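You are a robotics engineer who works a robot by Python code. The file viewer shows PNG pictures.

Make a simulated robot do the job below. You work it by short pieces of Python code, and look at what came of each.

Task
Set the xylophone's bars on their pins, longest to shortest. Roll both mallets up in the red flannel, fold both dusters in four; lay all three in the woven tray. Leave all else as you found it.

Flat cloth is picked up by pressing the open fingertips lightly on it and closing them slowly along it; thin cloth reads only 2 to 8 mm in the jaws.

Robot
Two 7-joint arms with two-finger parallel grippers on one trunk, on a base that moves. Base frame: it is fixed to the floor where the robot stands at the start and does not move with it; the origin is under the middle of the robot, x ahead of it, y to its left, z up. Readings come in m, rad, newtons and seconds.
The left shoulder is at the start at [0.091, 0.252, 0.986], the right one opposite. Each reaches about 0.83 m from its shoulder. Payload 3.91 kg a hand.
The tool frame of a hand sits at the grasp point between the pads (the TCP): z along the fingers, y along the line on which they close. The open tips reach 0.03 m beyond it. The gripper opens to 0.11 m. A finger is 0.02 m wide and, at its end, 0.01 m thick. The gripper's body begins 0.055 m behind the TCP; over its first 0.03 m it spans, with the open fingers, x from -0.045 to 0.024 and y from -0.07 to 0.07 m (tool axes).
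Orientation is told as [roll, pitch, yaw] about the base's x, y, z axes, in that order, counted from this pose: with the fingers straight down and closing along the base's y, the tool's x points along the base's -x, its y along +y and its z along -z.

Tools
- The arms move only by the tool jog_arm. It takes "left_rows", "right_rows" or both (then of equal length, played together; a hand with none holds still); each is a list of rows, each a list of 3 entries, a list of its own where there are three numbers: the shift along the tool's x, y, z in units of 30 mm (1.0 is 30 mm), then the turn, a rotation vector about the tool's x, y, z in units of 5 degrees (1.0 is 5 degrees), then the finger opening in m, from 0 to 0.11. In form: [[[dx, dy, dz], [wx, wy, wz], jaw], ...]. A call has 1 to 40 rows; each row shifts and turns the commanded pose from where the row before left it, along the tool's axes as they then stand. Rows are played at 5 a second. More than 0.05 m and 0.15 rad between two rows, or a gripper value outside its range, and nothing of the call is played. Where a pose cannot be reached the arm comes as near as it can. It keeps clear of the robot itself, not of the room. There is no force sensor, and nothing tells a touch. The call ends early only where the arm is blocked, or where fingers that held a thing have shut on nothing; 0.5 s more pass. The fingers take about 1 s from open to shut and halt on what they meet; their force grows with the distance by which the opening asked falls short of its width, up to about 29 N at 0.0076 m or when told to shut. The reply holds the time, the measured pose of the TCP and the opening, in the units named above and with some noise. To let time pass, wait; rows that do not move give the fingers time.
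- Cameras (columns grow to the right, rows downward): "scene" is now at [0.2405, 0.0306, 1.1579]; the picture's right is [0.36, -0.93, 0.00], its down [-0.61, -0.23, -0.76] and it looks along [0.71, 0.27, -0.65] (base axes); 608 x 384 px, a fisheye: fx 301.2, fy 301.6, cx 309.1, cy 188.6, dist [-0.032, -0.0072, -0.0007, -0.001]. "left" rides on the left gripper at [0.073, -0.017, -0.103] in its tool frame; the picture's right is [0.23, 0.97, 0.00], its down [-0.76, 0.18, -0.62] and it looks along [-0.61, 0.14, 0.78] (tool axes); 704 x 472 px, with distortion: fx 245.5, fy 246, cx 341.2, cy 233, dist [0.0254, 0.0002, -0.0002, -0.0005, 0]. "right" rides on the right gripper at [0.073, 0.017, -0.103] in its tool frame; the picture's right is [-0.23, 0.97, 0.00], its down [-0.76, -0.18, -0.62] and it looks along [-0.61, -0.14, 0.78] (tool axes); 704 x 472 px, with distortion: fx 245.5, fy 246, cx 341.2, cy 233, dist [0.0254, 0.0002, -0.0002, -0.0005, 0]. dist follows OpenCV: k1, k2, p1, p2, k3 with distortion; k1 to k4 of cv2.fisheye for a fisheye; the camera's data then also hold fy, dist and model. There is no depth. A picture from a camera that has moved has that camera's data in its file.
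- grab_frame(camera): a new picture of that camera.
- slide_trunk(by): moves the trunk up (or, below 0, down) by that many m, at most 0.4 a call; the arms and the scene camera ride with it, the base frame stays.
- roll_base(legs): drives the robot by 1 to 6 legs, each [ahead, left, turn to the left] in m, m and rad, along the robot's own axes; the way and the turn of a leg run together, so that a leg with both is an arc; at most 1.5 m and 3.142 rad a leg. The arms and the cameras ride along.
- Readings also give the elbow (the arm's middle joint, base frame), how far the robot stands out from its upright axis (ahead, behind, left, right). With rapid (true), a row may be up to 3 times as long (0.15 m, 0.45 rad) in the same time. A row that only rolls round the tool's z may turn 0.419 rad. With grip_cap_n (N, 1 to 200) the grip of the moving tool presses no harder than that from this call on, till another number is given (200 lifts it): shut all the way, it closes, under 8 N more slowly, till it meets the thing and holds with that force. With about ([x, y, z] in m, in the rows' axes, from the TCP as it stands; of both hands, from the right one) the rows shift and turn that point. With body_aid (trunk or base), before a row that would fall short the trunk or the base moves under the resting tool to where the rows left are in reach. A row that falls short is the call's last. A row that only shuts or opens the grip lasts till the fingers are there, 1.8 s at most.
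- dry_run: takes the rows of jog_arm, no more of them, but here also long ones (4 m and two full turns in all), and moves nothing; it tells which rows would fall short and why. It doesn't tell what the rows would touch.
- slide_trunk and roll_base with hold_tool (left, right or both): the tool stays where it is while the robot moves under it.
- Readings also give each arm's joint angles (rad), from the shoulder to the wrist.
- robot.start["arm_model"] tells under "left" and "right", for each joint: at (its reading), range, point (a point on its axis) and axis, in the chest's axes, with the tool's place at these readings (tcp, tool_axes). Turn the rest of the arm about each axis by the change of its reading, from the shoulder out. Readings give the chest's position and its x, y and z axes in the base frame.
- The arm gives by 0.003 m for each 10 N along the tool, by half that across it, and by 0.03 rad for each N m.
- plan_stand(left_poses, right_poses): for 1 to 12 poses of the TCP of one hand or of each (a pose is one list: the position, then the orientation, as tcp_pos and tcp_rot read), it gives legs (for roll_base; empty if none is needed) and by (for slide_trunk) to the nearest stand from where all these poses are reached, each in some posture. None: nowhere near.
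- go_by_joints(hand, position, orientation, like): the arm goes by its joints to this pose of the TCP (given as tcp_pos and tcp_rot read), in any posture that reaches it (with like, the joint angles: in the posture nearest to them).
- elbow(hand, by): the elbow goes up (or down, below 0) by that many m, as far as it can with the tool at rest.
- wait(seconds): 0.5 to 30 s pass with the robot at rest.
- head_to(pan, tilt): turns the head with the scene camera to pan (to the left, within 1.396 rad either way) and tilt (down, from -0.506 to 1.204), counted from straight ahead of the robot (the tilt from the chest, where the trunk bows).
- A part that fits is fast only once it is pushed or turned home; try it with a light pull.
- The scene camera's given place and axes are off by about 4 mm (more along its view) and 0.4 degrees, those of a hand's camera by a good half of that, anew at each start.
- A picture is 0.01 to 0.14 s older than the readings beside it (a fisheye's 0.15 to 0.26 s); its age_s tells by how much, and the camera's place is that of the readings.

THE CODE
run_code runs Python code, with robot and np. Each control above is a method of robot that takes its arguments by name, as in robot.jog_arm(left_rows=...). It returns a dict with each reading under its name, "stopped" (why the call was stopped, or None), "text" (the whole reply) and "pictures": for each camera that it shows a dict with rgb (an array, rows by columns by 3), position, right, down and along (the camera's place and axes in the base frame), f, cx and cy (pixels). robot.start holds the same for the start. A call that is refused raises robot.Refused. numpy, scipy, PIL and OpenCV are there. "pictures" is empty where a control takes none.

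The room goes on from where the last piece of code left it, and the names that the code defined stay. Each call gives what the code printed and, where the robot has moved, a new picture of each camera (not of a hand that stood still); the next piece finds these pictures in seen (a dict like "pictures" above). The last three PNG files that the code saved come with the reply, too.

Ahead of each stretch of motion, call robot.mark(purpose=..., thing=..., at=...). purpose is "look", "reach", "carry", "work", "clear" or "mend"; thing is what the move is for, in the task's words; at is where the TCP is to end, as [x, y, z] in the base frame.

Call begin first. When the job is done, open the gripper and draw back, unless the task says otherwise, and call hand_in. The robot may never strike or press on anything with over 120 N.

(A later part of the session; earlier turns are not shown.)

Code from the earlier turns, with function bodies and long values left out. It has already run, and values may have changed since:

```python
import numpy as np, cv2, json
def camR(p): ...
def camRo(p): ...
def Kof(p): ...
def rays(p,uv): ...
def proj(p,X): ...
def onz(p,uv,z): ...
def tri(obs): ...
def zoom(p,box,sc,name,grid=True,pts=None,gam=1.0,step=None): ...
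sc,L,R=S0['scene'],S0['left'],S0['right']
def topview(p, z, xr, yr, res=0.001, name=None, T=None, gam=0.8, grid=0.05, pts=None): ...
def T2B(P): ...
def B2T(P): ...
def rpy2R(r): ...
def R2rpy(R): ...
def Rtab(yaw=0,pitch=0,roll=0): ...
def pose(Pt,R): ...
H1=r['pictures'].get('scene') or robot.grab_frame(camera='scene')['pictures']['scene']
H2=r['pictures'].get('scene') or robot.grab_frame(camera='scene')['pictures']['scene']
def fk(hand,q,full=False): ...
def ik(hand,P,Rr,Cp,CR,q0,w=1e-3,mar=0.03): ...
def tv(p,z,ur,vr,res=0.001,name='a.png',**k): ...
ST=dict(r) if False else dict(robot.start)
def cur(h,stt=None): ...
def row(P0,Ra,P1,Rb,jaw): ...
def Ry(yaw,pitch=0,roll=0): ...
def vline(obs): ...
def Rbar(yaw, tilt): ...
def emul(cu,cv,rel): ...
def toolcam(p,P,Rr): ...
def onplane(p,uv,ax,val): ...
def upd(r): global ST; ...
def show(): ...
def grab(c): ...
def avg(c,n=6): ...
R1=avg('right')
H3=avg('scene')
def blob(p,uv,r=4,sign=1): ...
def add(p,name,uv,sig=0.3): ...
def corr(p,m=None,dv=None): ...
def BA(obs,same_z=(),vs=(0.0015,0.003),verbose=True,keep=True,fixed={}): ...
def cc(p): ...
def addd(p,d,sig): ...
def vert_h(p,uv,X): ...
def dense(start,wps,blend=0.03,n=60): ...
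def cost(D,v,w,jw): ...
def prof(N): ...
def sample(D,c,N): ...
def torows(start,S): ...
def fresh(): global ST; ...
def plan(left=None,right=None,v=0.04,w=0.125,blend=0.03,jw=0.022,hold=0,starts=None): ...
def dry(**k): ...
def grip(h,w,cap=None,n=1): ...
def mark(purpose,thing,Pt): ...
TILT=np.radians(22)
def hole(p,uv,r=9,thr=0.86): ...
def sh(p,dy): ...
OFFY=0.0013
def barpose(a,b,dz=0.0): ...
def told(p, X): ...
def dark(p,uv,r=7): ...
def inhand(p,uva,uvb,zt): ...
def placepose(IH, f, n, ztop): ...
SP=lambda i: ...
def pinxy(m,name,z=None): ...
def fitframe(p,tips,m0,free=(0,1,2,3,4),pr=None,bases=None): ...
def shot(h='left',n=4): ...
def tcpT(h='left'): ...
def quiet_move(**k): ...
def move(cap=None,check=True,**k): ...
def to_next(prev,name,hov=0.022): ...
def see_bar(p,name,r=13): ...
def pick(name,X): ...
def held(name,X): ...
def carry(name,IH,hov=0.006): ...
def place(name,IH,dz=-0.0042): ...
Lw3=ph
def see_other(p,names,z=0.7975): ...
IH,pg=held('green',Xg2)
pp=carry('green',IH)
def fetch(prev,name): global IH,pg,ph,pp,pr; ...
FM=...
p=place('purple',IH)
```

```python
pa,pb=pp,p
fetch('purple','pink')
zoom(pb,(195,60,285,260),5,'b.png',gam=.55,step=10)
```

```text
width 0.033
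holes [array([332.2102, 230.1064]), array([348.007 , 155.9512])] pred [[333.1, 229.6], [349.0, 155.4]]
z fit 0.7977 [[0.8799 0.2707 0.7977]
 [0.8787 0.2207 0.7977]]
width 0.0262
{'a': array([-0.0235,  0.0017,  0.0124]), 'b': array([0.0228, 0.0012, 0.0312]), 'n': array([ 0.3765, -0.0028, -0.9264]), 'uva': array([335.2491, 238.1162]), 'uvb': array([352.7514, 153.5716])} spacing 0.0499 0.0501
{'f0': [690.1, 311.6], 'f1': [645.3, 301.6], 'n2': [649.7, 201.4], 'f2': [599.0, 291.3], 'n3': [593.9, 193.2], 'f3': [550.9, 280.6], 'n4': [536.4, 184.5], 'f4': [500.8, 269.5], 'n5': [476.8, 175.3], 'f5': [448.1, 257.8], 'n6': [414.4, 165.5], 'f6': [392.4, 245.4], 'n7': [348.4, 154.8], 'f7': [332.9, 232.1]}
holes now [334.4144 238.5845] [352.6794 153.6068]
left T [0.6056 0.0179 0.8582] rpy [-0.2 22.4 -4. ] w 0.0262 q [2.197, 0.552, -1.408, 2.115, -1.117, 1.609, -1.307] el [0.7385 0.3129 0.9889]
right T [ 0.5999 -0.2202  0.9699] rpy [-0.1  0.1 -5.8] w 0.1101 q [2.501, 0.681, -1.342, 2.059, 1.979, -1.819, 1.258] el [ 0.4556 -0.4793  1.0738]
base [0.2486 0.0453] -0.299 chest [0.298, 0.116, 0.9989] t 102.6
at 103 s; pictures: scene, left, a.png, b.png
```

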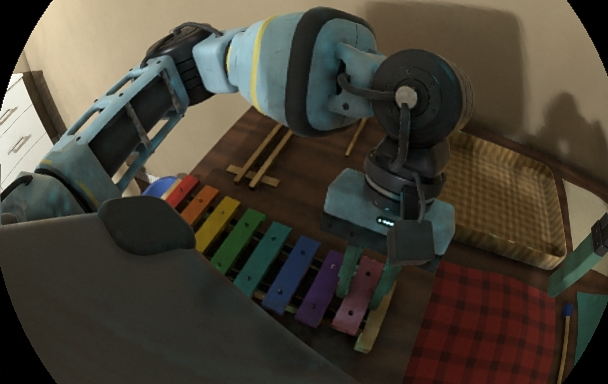

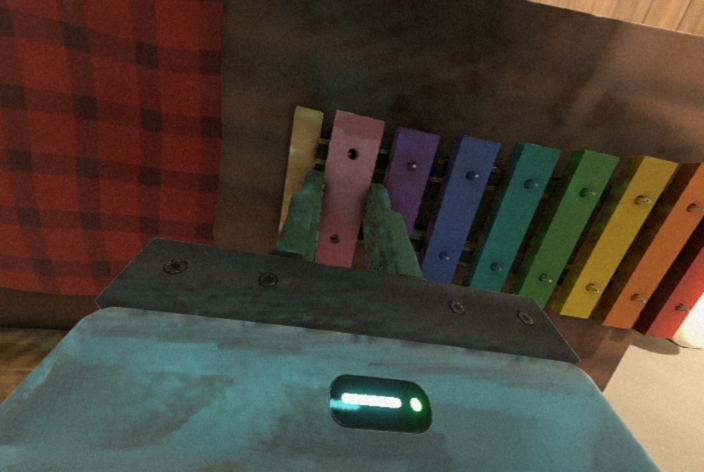

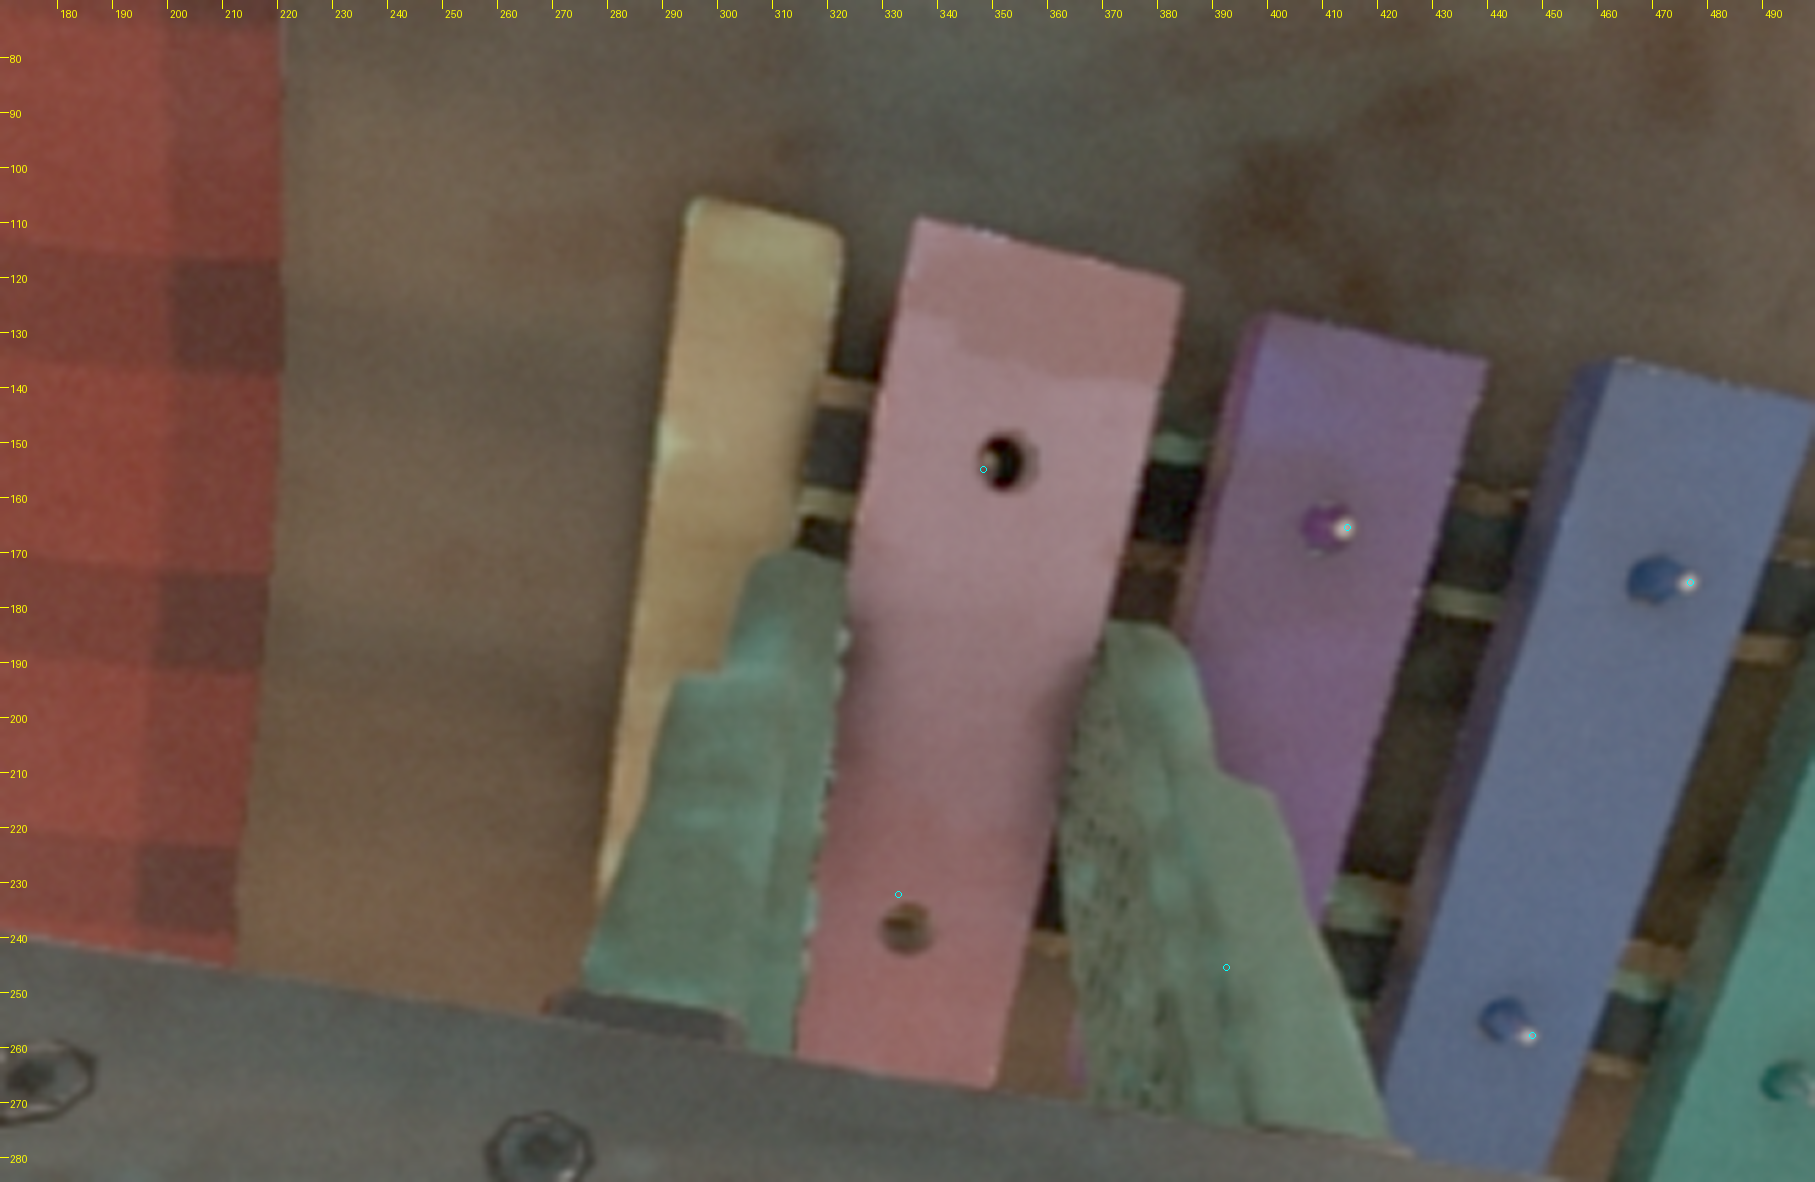

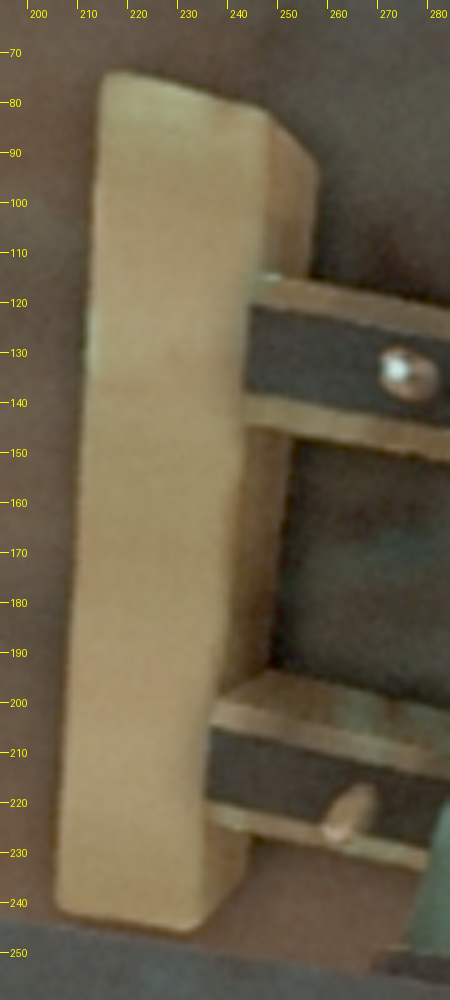

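```python
X_,e=tri([(corr(pb),(215.2,73.8)),(corr(pa),(228,84)),(corr(pp),(295,105.3))]); print('block',B2T(X_),e)
p=place('pink',IH,dz=-0.0035)
```

```text
block [ 0.5476 -0.0166  0.8003] [array([ 0.2, -0.1]), array([-0.2,  0.2]), array([ 0. , -0.1])]
target [0.606  0.0168 0.8396] from [0.6056 0.0179 0.8582]
at [0.6058 0.0169 0.8396] 0.0262
at 104 s; pictures: scene, left, a.png
```

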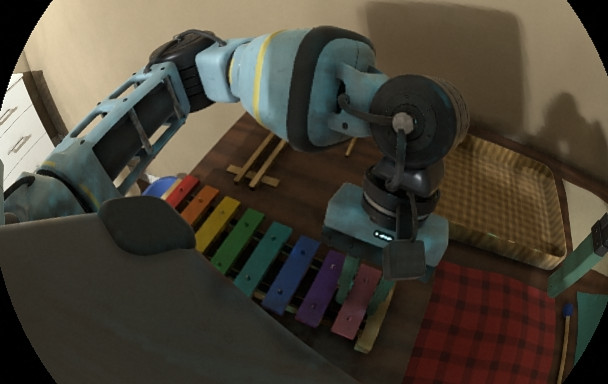

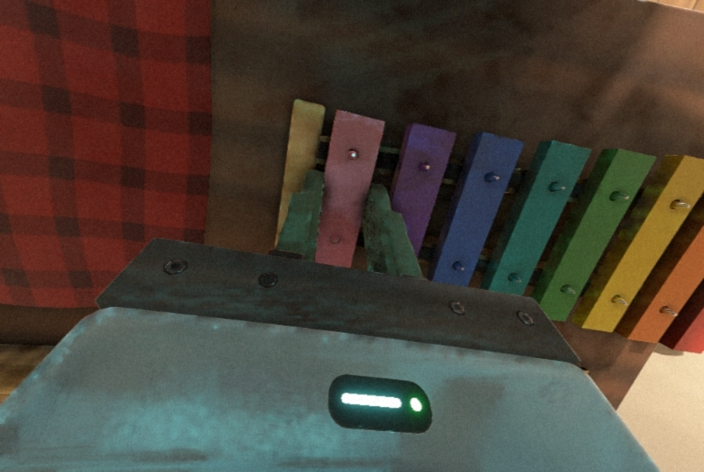

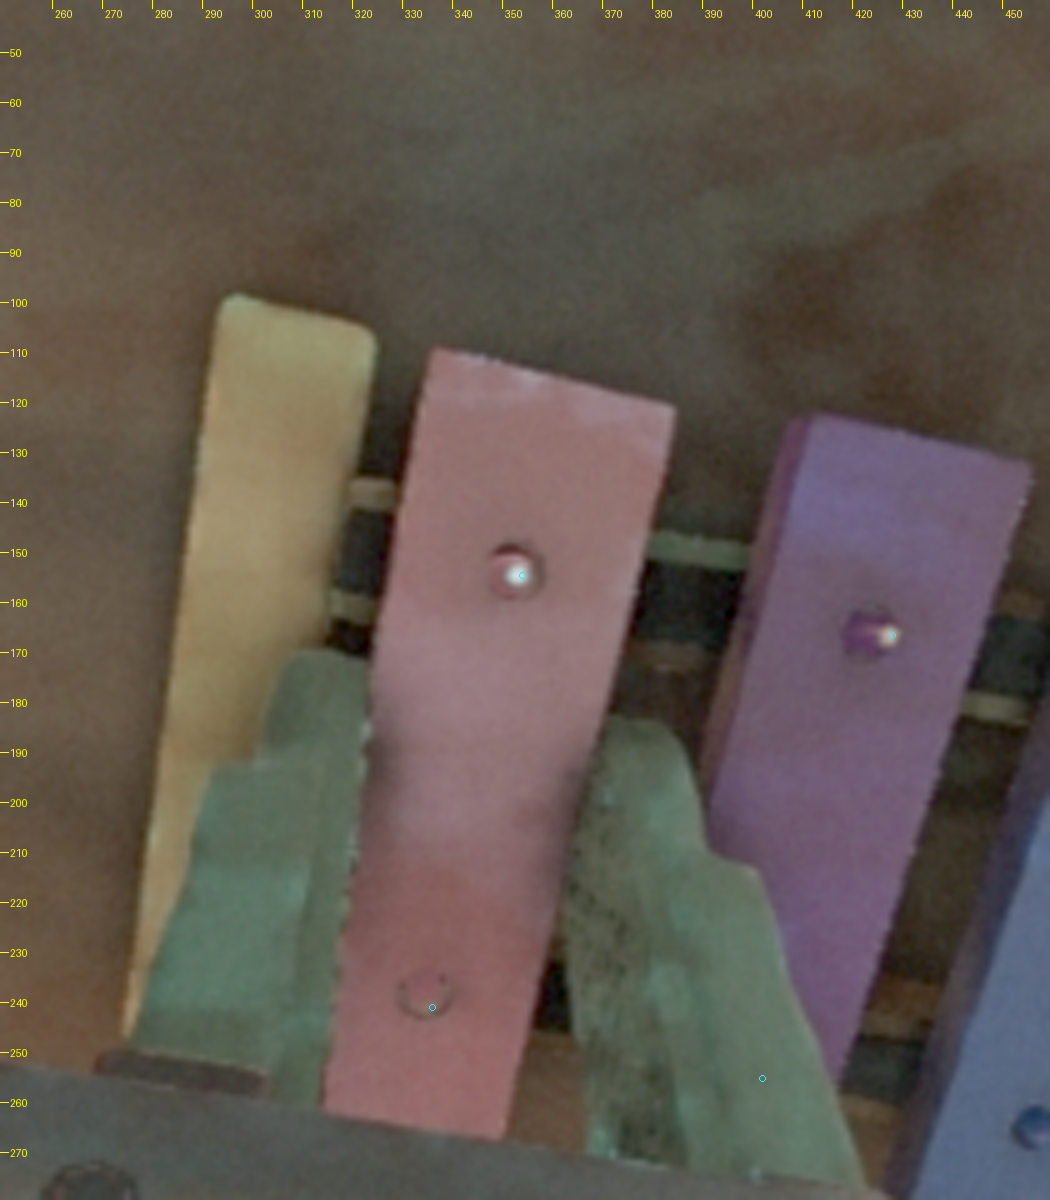

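```python
R2=avg('right'); R2['tcp']=cur('right')
print('m1 head',B2T(tri([(cc(H3),(371.5,101.3)),(cc(sc),(273.1,100.3)),(cc(H1),(450,12))])[0]),B2T(onz(cc(H3),[(371.5,101.3)],0.789)))
print('m1 tail',B2T(onz(cc(H3),[(346,155)],0.7825)),B2T(onz(corr(Lw3),[(617,43)],0.7825)),B2T(onz(corr(Lw3),[(500,2)],0.785)))
_=tv(corr(R2),0.779,(0.42,1.12),(-0.7,0.1),0.0006,'a.png')
zoom(R2,(0,0,704,330),2.6,'b.png',gam=.6)
zoom(Lw3,(440,0,660,90),7,'c.png',gam=.6)
```

```text
m1 head [1.0389 0.1085 0.7933] [[1.0453 0.1102 0.789 ]]
m1 tail [[0.8581 0.1125 0.7825]] [[0.8587 0.1141 0.7825]] [[0.9455 0.1158 0.785 ]]
at 104 s; pictures: a.png, b.png, c.png
```

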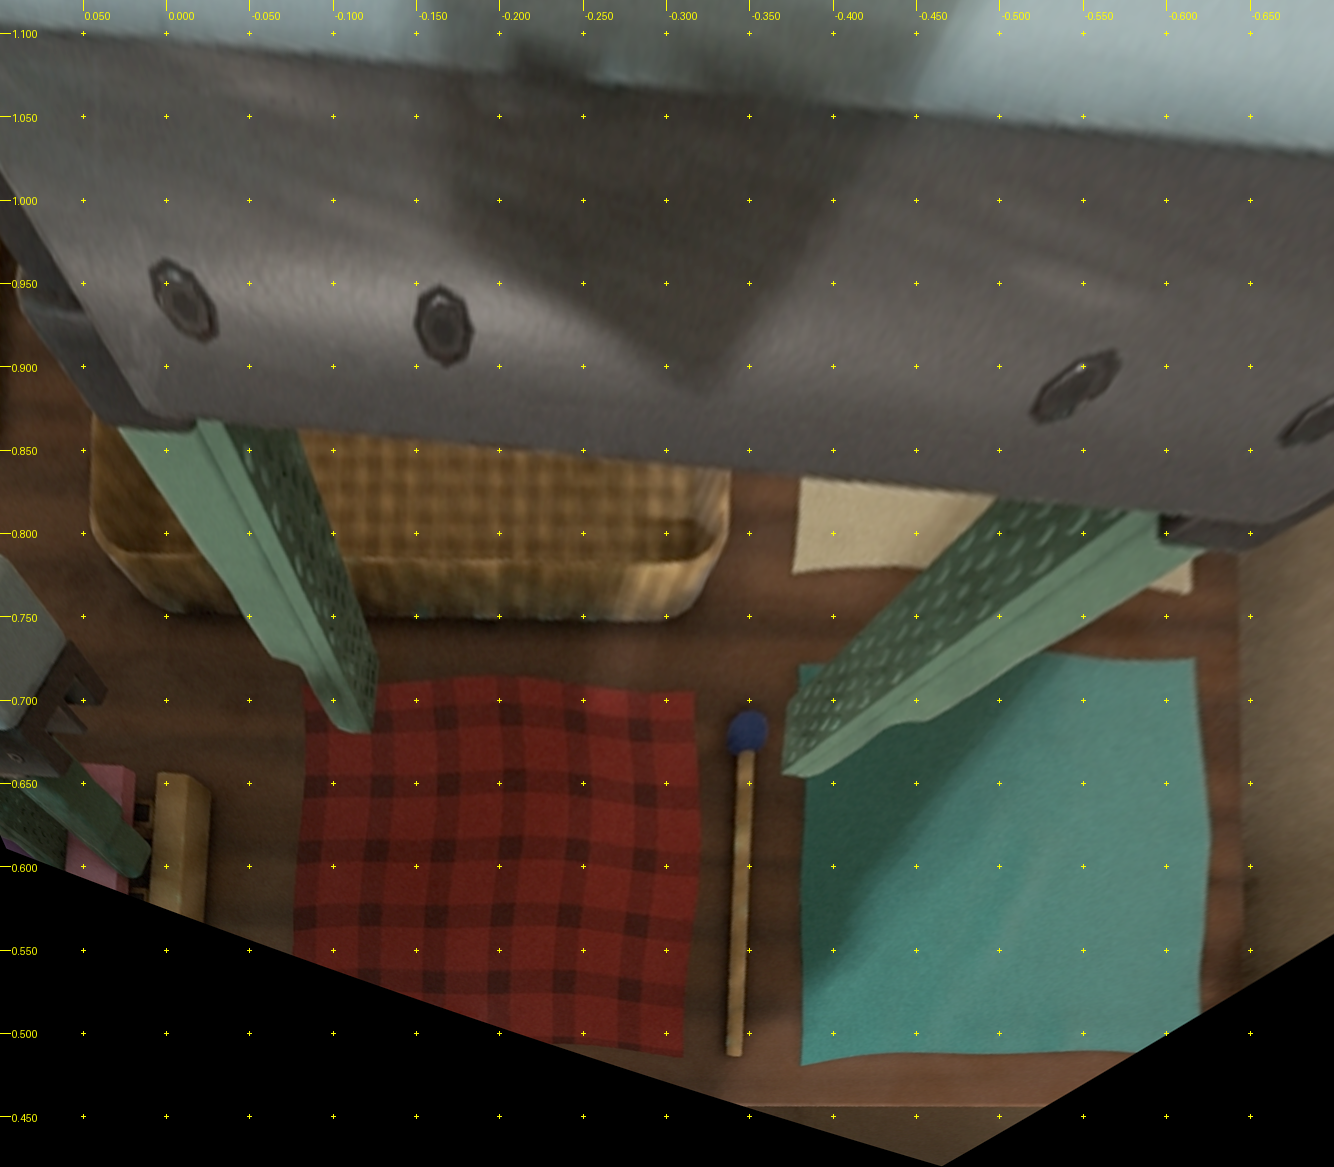

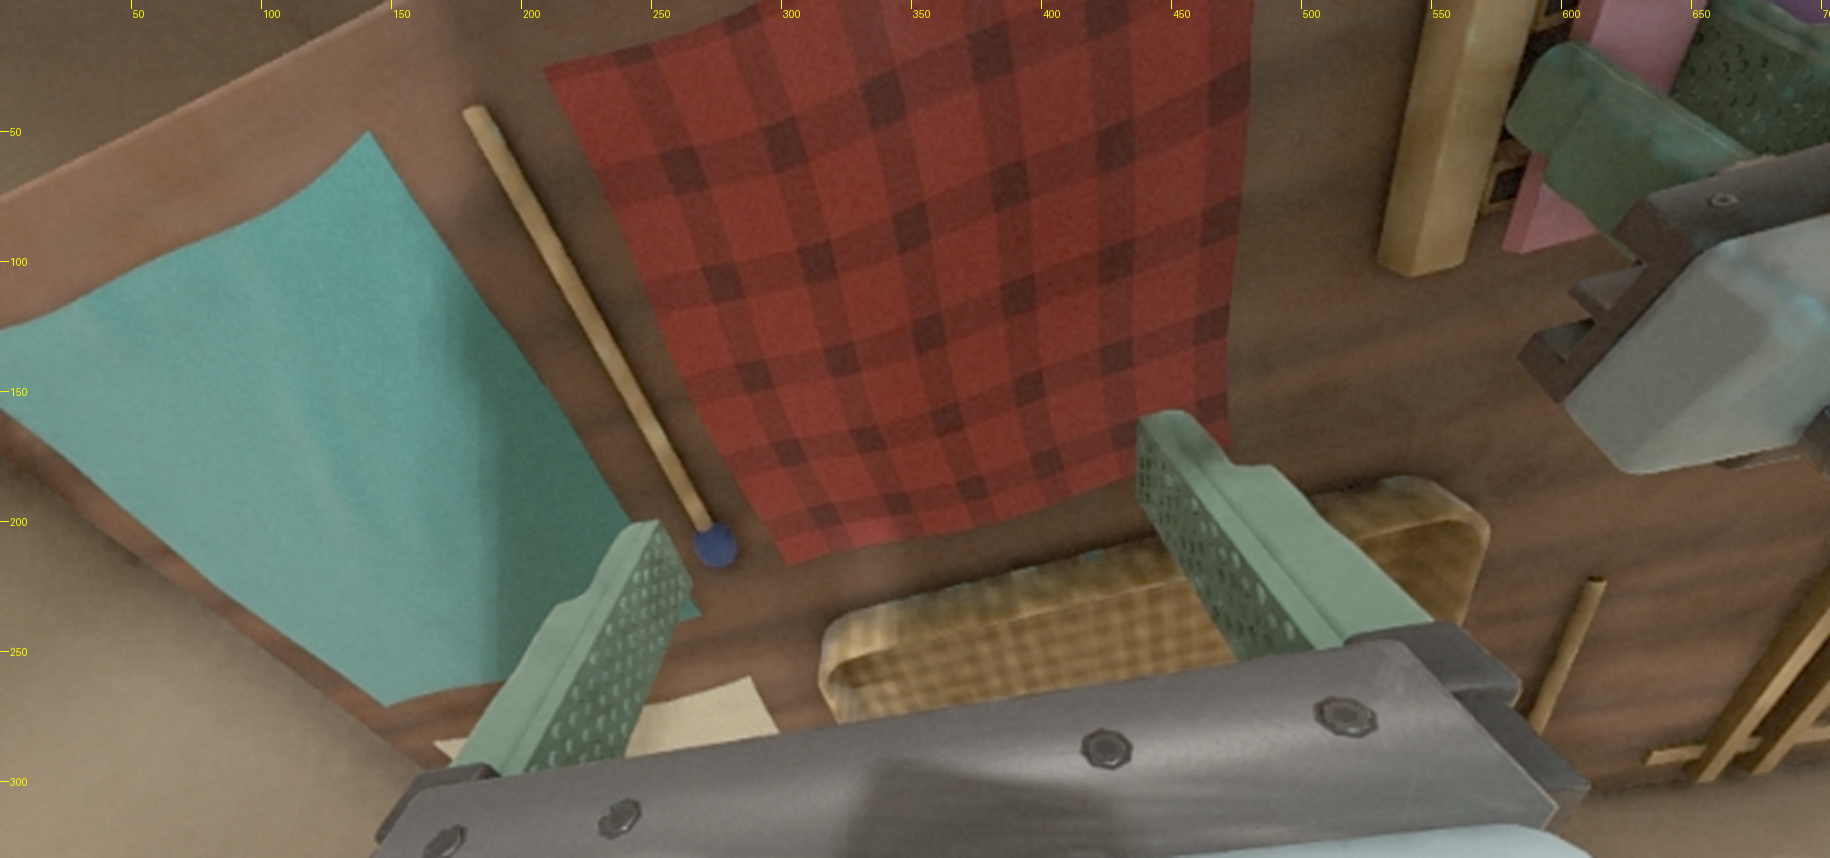

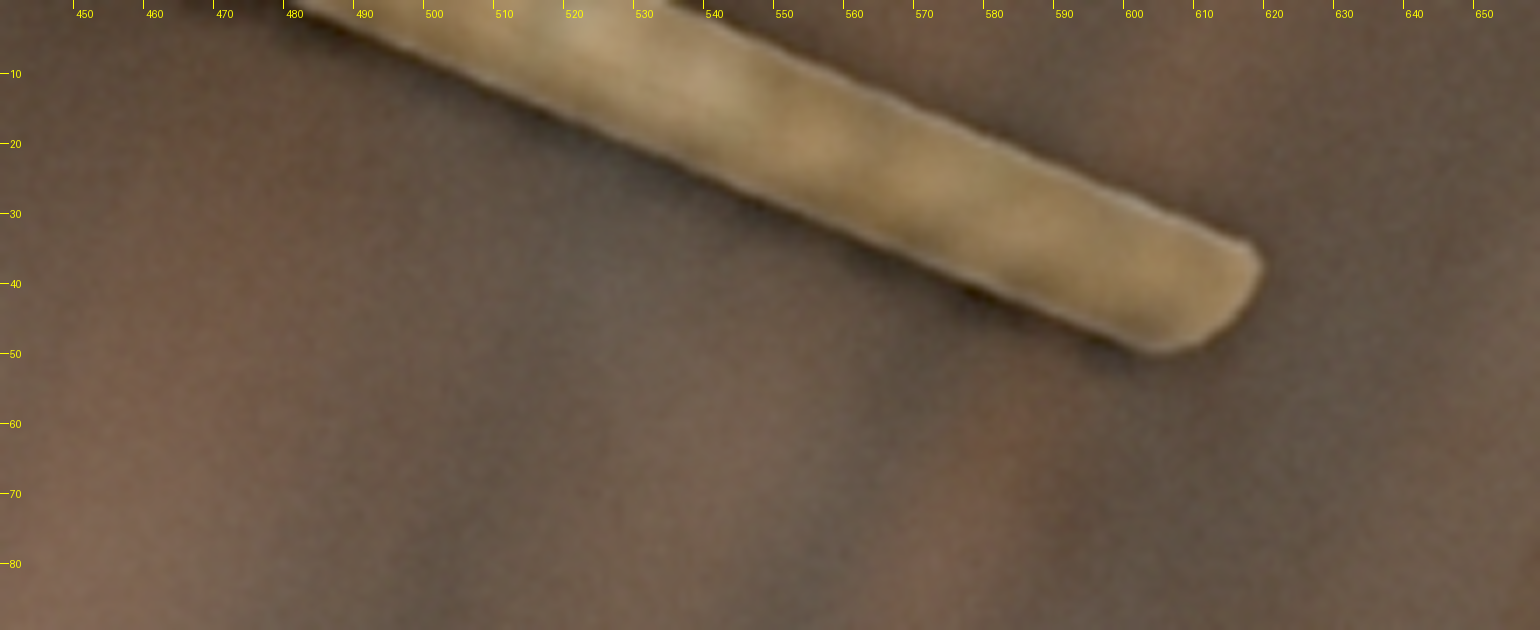

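```python
zoom(R1,(0,0,200,200),5,'a.png',gam=.7,step=10)
zoom(R,(130,70,330,270),5,'b.png',gam=.7,step=10)
print(B2T(onz(cc(R),[(240,116),(227,104),(143,0),(222,134),(300,232),(310,234)],0)))
print(B2T(onz(cc(H2),[(250,123),(355,198)],0)))
for p,uv in [(R1,(150,37)),(R1,(0,86)),(R1,(0,68)),(R1,(0,34))]: print(B2T(p['position']),B2T(rays(cc(p),uv)[0]))
```

```text
[[ 0.3019 -0.5423  0.    ]
 [ 0.2473 -0.5547  0.    ]
 [-0.075  -0.5622  0.    ]
 [ 0.3158 -0.6553  0.    ]
 [ 0.8868 -0.6796  0.    ]
 [ 0.9249 -0.6405  0.    ]]
[[ 0.9796 -0.6503  0.    ]
 [ 0.3556 -0.6289  0.    ]]
[ 0.5347 -0.0245  1.0353] [-0.248  -0.4544 -0.8556]
[ 0.5347 -0.0245  1.0353] [-0.2896 -0.707  -0.6452]
[ 0.5347 -0.0245  1.0353] [-0.3116 -0.6822 -0.6615]
[ 0.5347 -0.0245  1.0353] [-0.3499 -0.6351 -0.6886]
at 104 s; pictures: a.png, b.png
```

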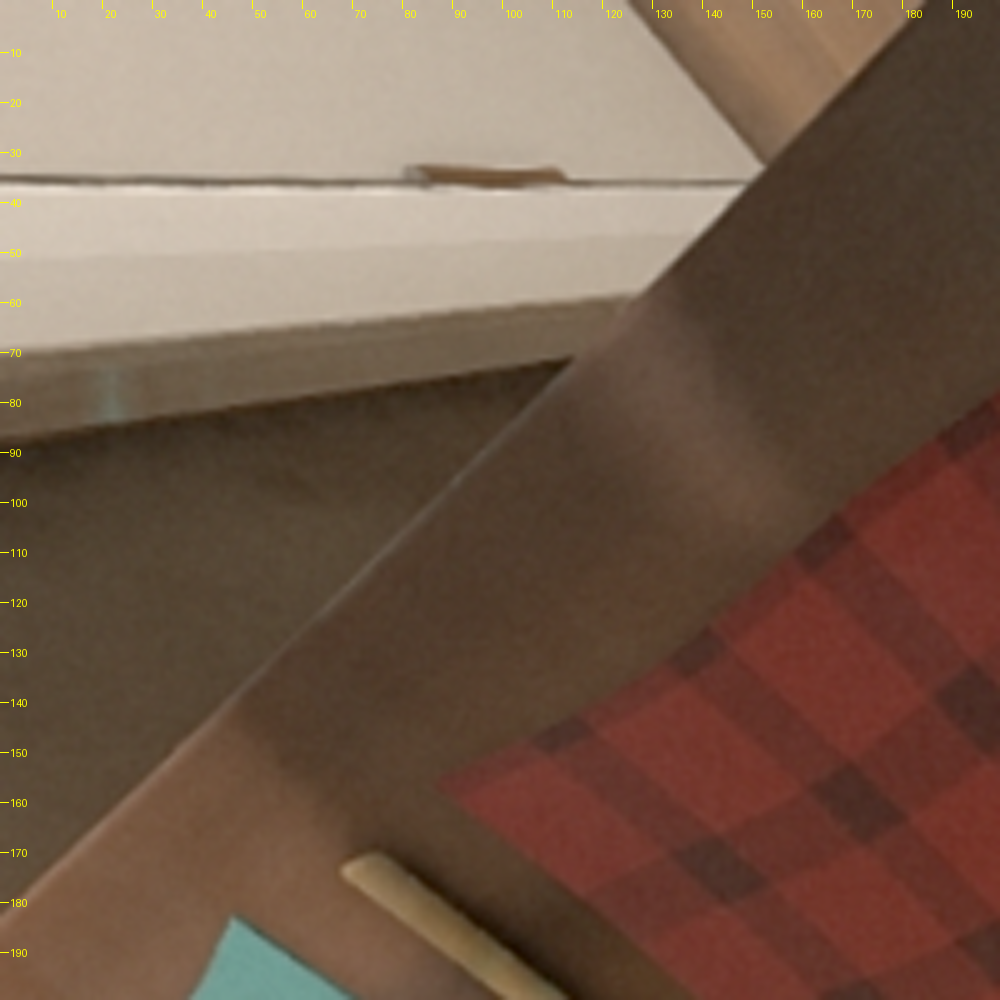

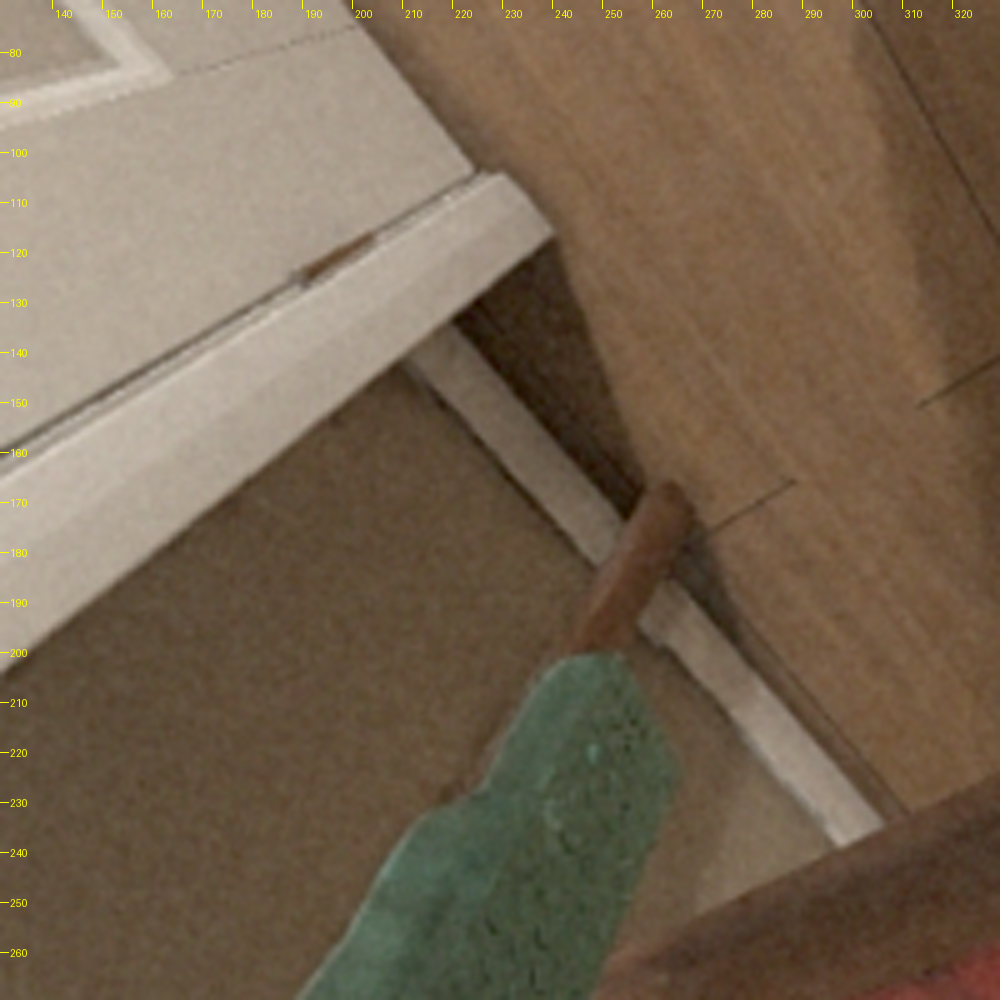

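```python
P,Rr=tcpT(); mark("clear","pink bar",P+[0,0,0.04])
grip('left',0.033); pr=shot(n=3)
Pm=np.array([0.970,0.1135-OFFY,0.7795+0.0296])
mark("reach","mallet",Pm+[0,0,0.035])
move(left=[(P+[0,0,0.05],Rr),(Pm+[-0.02,0,0.08],Rtab(0),0.04),(Pm+[0,0,0.035],Rtab(0),0.04)],blend=[0.025,0.03])
show(); M1=shot()
zoom(pr,(250,60,704,360),3.5,'b.png',gam=.55)
zoom(M1,(150,0,560,300),4,'a.png',gam=.6,step=10)
```

```text
width 0.033
left T [0.9706 0.113  0.8444] rpy [-0.  -0.2  0. ] w 0.039 q [2.272, 0.557, -1.532, 1.066, -1.559, 1.658, -2.33] el [0.7376 0.314  1.007 ]
right T [ 0.5999 -0.2203  0.9699] rpy [-0.1  0.1 -5.8] w 0.1101 q [2.503, 0.681, -1.34, 2.058, 1.981, -1.82, 1.258] el [ 0.4558 -0.4792  1.073 ]
base [0.2486 0.0453] -0.299 chest [0.2982, 0.116, 0.998] t 107.8
at 108 s; pictures: scene, left, b.png, a.png
```

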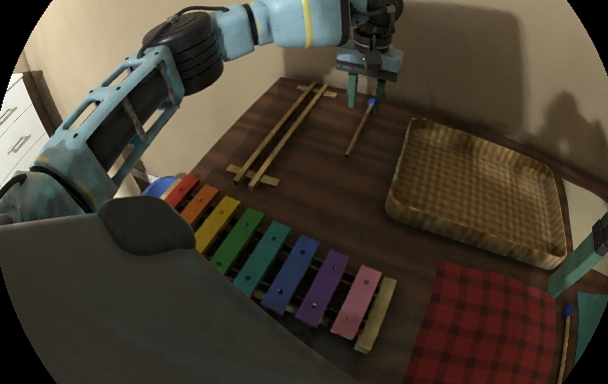

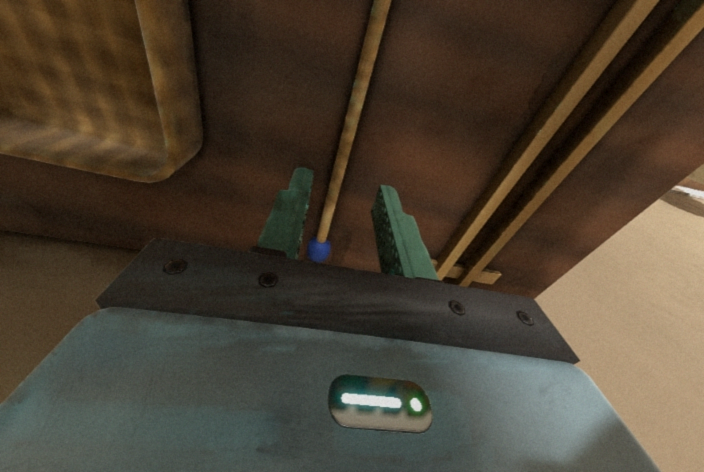

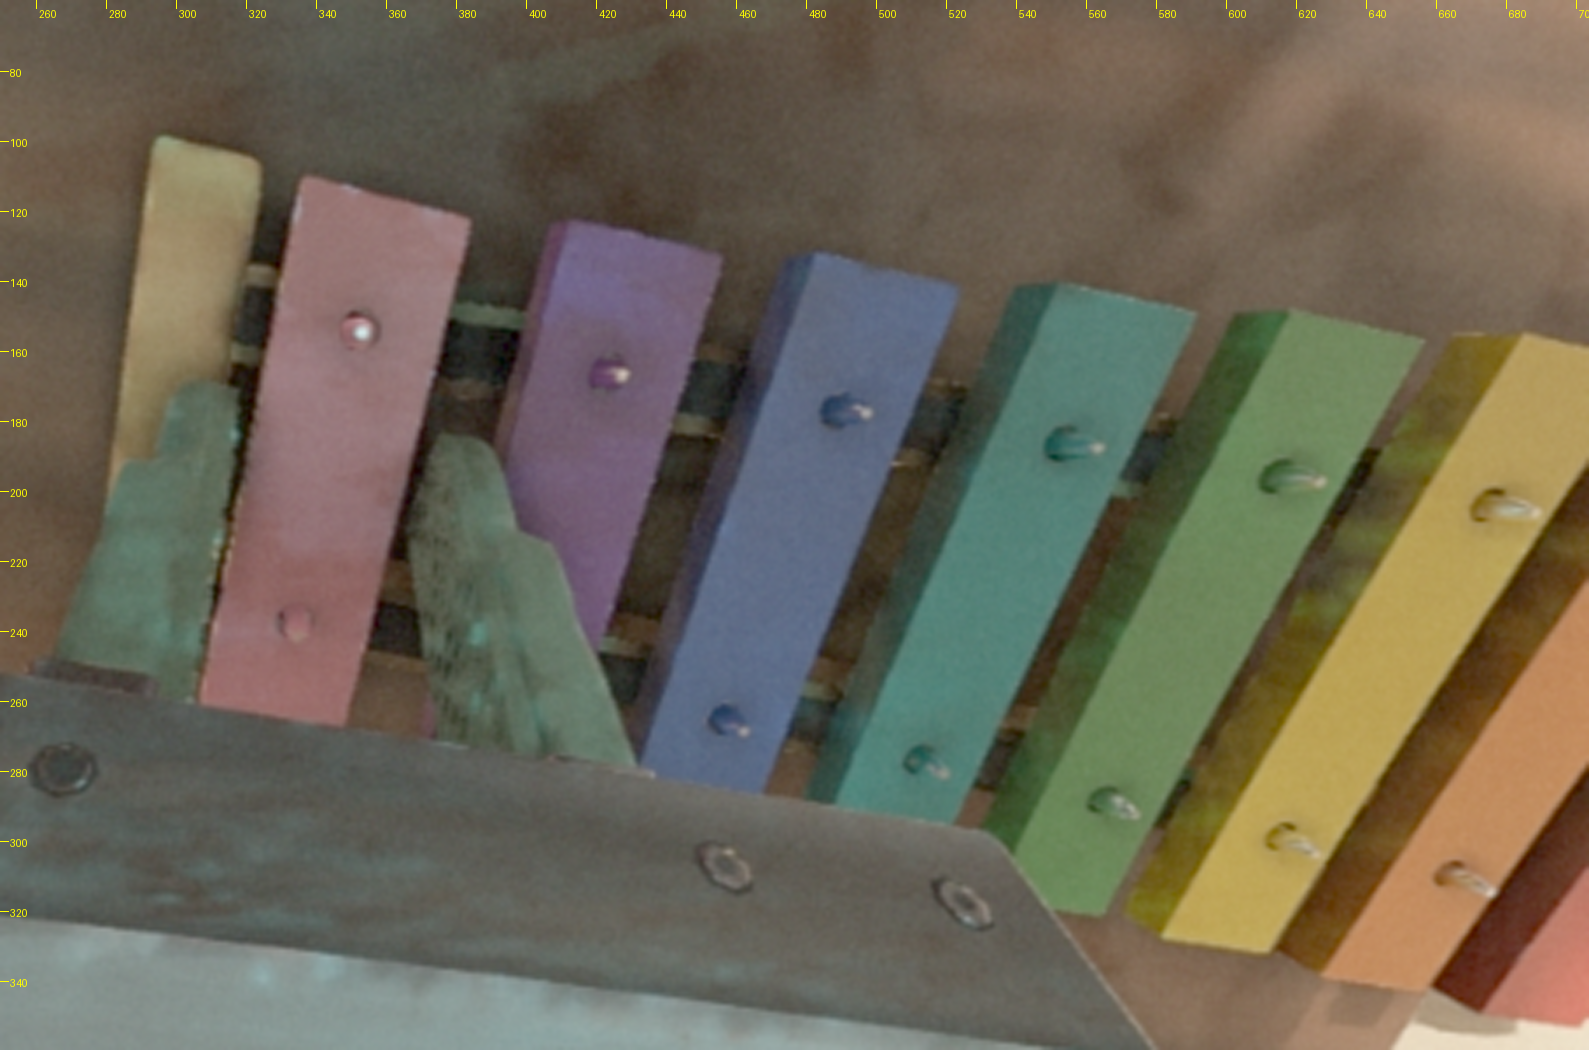

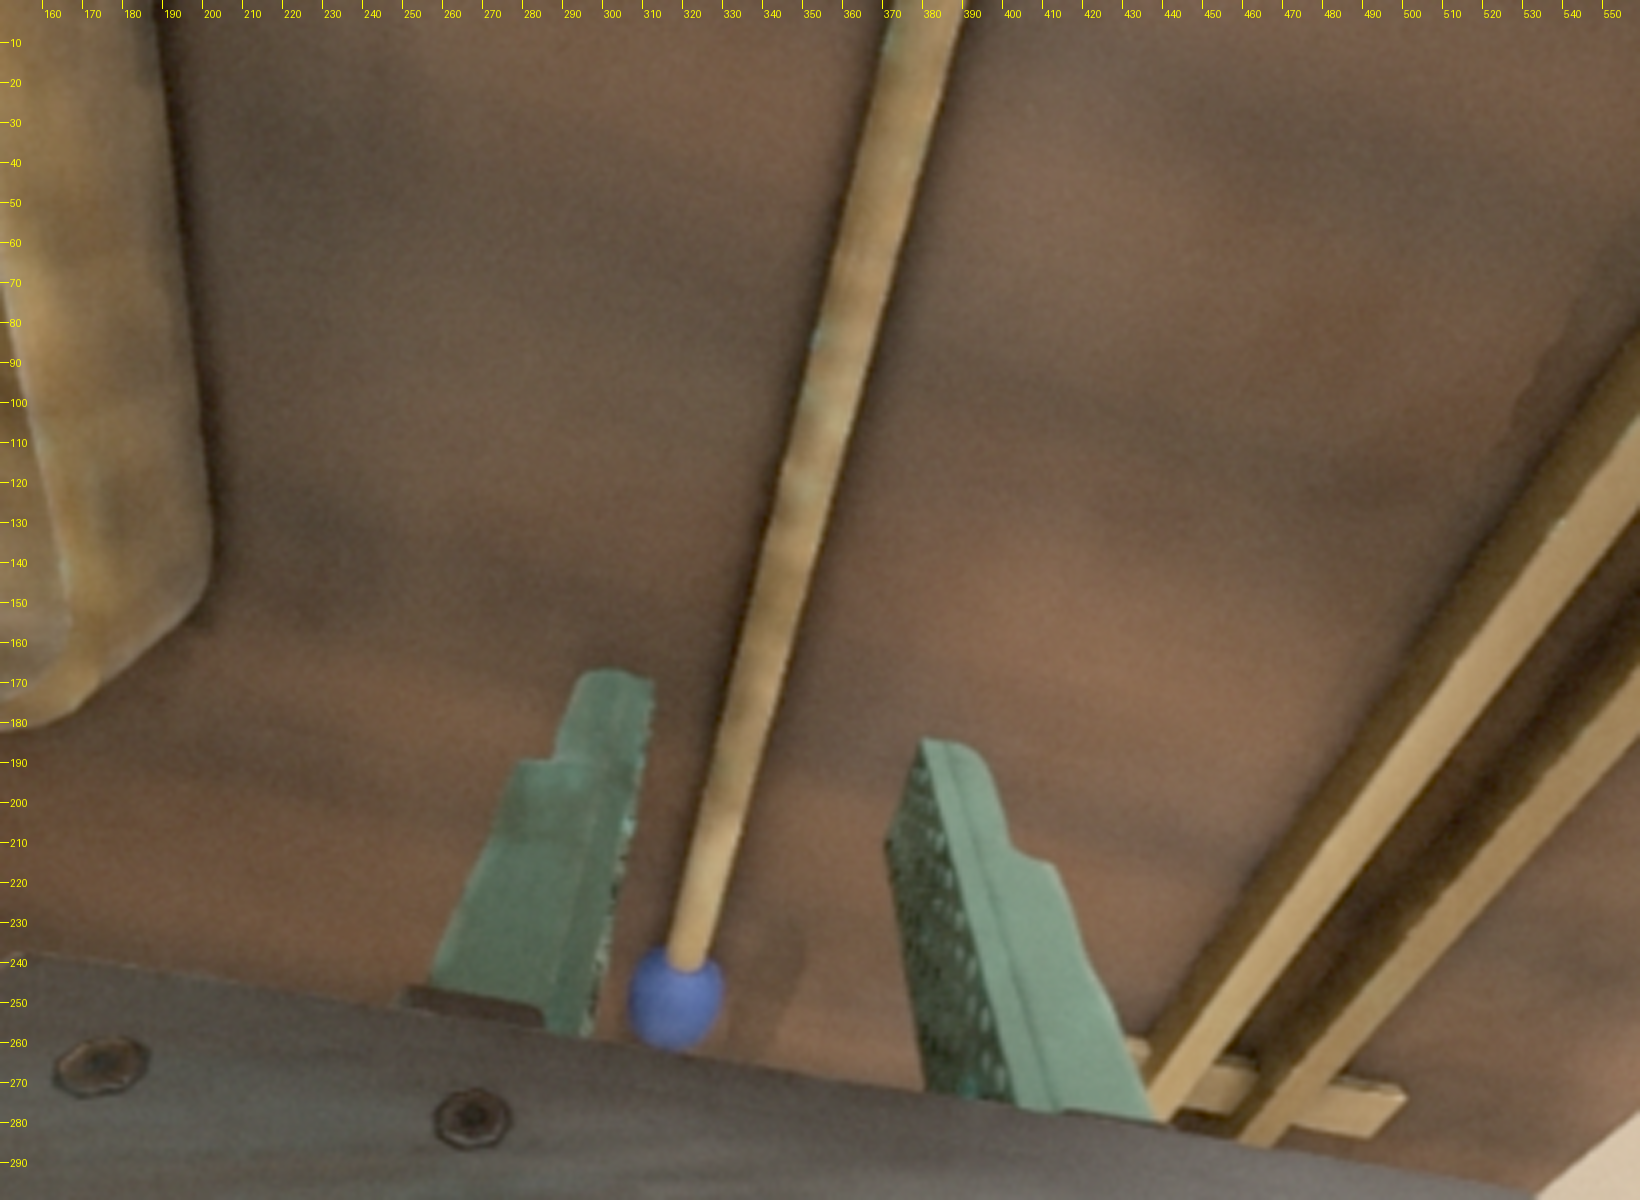

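```python
q=corr(M1); hd=B2T(onz(q,[(318.3,249)],0.7885))[0]; s1=B2T(onz(q,[(338.5,165)],0.786))[0]; s2=B2T(onz(q,[(380.3,2)],0.7835))[0]
print(hd,s1,s2,'ball dia',np.linalg.norm(np.diff(onz(q,[(306.5,248),(330.3,250)],0.7885),axis=0)),'shaft',np.linalg.norm(np.diff(onz(q,[(332,164),(345,167)],0.786),axis=0)))
yawm=np.arctan2(hd[1]-s2[1],hd[0]-s2[0]); print(np.degrees(yawm))
Pm=np.array([0.972,np.interp(0.972,[s2[0],s1[0],hd[0]],[s2[1],s1[1],hd[1]])-OFFY,0.7800+0.0296])
mark("reach","mallet",Pm)
move(left=[(Pm,Rtab(yawm),0.024)],v=0.016)
grip('left',0.0,cap=15); show(); M2=shot(n=3)
P,Rr=tcpT(); HEAD1=Rr.T@T2B(hd-P); print('head in tool',HEAD1)
zoom(M2,(150,0,560,300),3,'a.png',gam=.6)
```

```text
[1.045  0.1092 0.7885] [0.9672 0.1096 0.786 ] [0.8843 0.1115 0.7835] ball dia 0.020762789725940492 shaft 0.009179298959055854
-0.8447954854548245
width 0.007
left T [0.9718 0.1079 0.8105] rpy [-0.2  0.1 -0.8] w 0.007 q [2.218, 0.546, -1.541, 1.058, -1.576, 1.604, -2.344] el [0.7386 0.3105 0.9899]
right T [ 0.5999 -0.2203  0.9699] rpy [-0.1  0.1 -5.8] w 0.1101 q [2.503, 0.681, -1.34, 2.058, 1.981, -1.82, 1.258] el [ 0.4558 -0.4792  1.073 ]
base [0.2486 0.0453] -0.299 chest [0.2982, 0.116, 0.998] t 110.4
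head in tool [-0.0732  0.0023  0.0218]
at 110 s; pictures: scene, left, a.png
```

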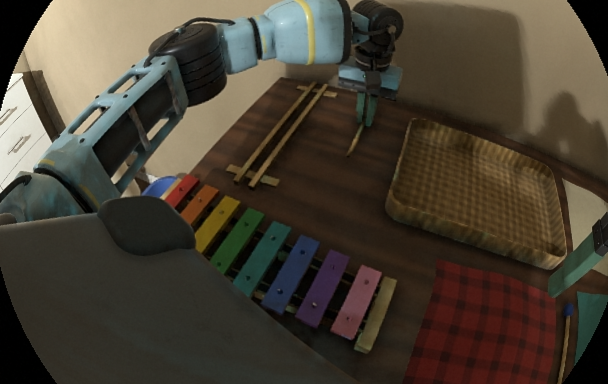

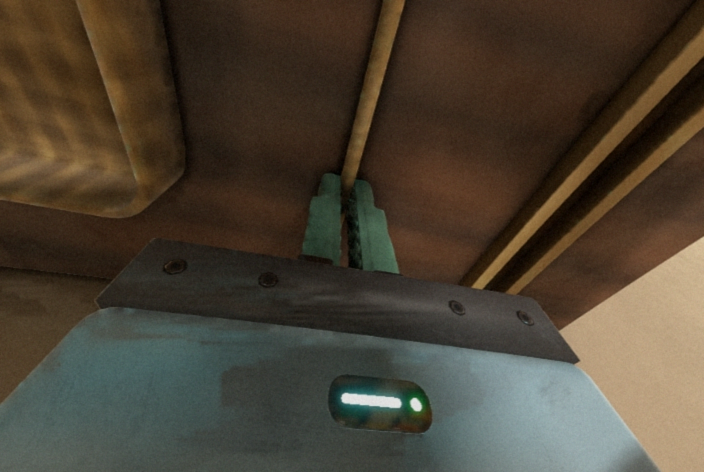

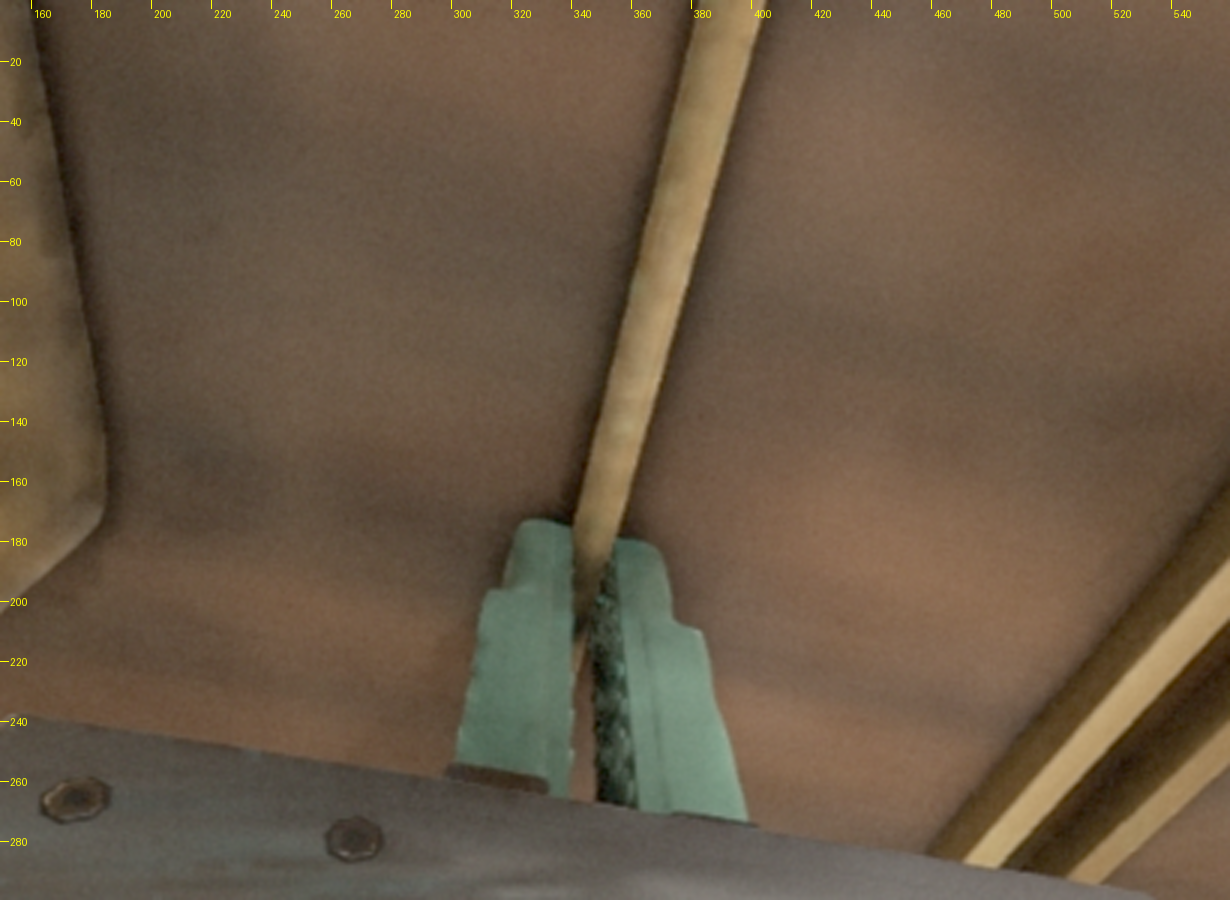

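```python
def chest(stt=None):
    stt=stt or ST; return np.array(stt['chest position']),np.array(stt['chest axes']).T
def simarm(h,q,start,wps,Cp_,CR_,blend=0.03):
    D=dense(start,wps,blend,n=25); out=[]; q=np.array(q,float); emax=0
    for P,Rr,_ in D:
        q,e,el=ik(h,P,Rr,Cp_,CR_,q,w=1e-4,mar=0.02); emax=max(emax,e); out.append((q.copy(),e))
    return out,emax
Cp1,CR1=np.array([0.2981,0.1159,0.9985]),np.array([[0.8041,0,-0.5946],[0,1,0],[0.5946,0,0.8041]]).T
for h,q0,tgt,qo in [('left',[2.937,1.22,-1.723,1.852,-1.154,2.007,-2.433],(T2B([0.8341,0.2534,0.8523]),Rbar(np.radians(91.2),TILT),0),[2.527,1.328,-1.813,1.864,-1.225,1.326,-0.747]),
               ('right',[2.443,0.23,-1.363,1.988,1.897,-1.712,1.808],(T2B([0.6,-0.22,0.97]),Rtab(-0.1),0),[2.506,0.681,-1.342,2.058,1.983,-1.819,1.257]),
               ('left',[2.197,0.552,-1.408,2.115,-1.117,1.609,-1.307],(T2B([0.9706,0.113,0.8444]),Rtab(0),0),[2.272,0.557,-1.532,1.066,-1.559,1.658,-2.33])]:
    P,Rr=fk(h,q0); o,e=simarm(h,q0,(Cp1+CR1@P,CR1@Rr,0),[tgt],Cp1,CR1); print(h,o[-1][0].round(2),qo,round(e,4))
```

```text
left [ 2.68  1.32 -2.    1.86 -1.19  1.28 -0.77] [2.527, 1.328, -1.813, 1.864, -1.225, 1.326, -0.747] 0.0037
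right [ 2.42  0.66 -1.24  2.06  1.95 -1.88  1.29] [2.506, 0.681, -1.342, 2.058, 1.983, -1.819, 1.257] 0.0001
left [ 2.25  0.55 -1.49  1.06 -1.59  1.68 -2.33] [2.272, 0.557, -1.532, 1.066, -1.559, 1.658, -2.33] 0.0
at 110 s; pictures: none, as the robot has not moved
```

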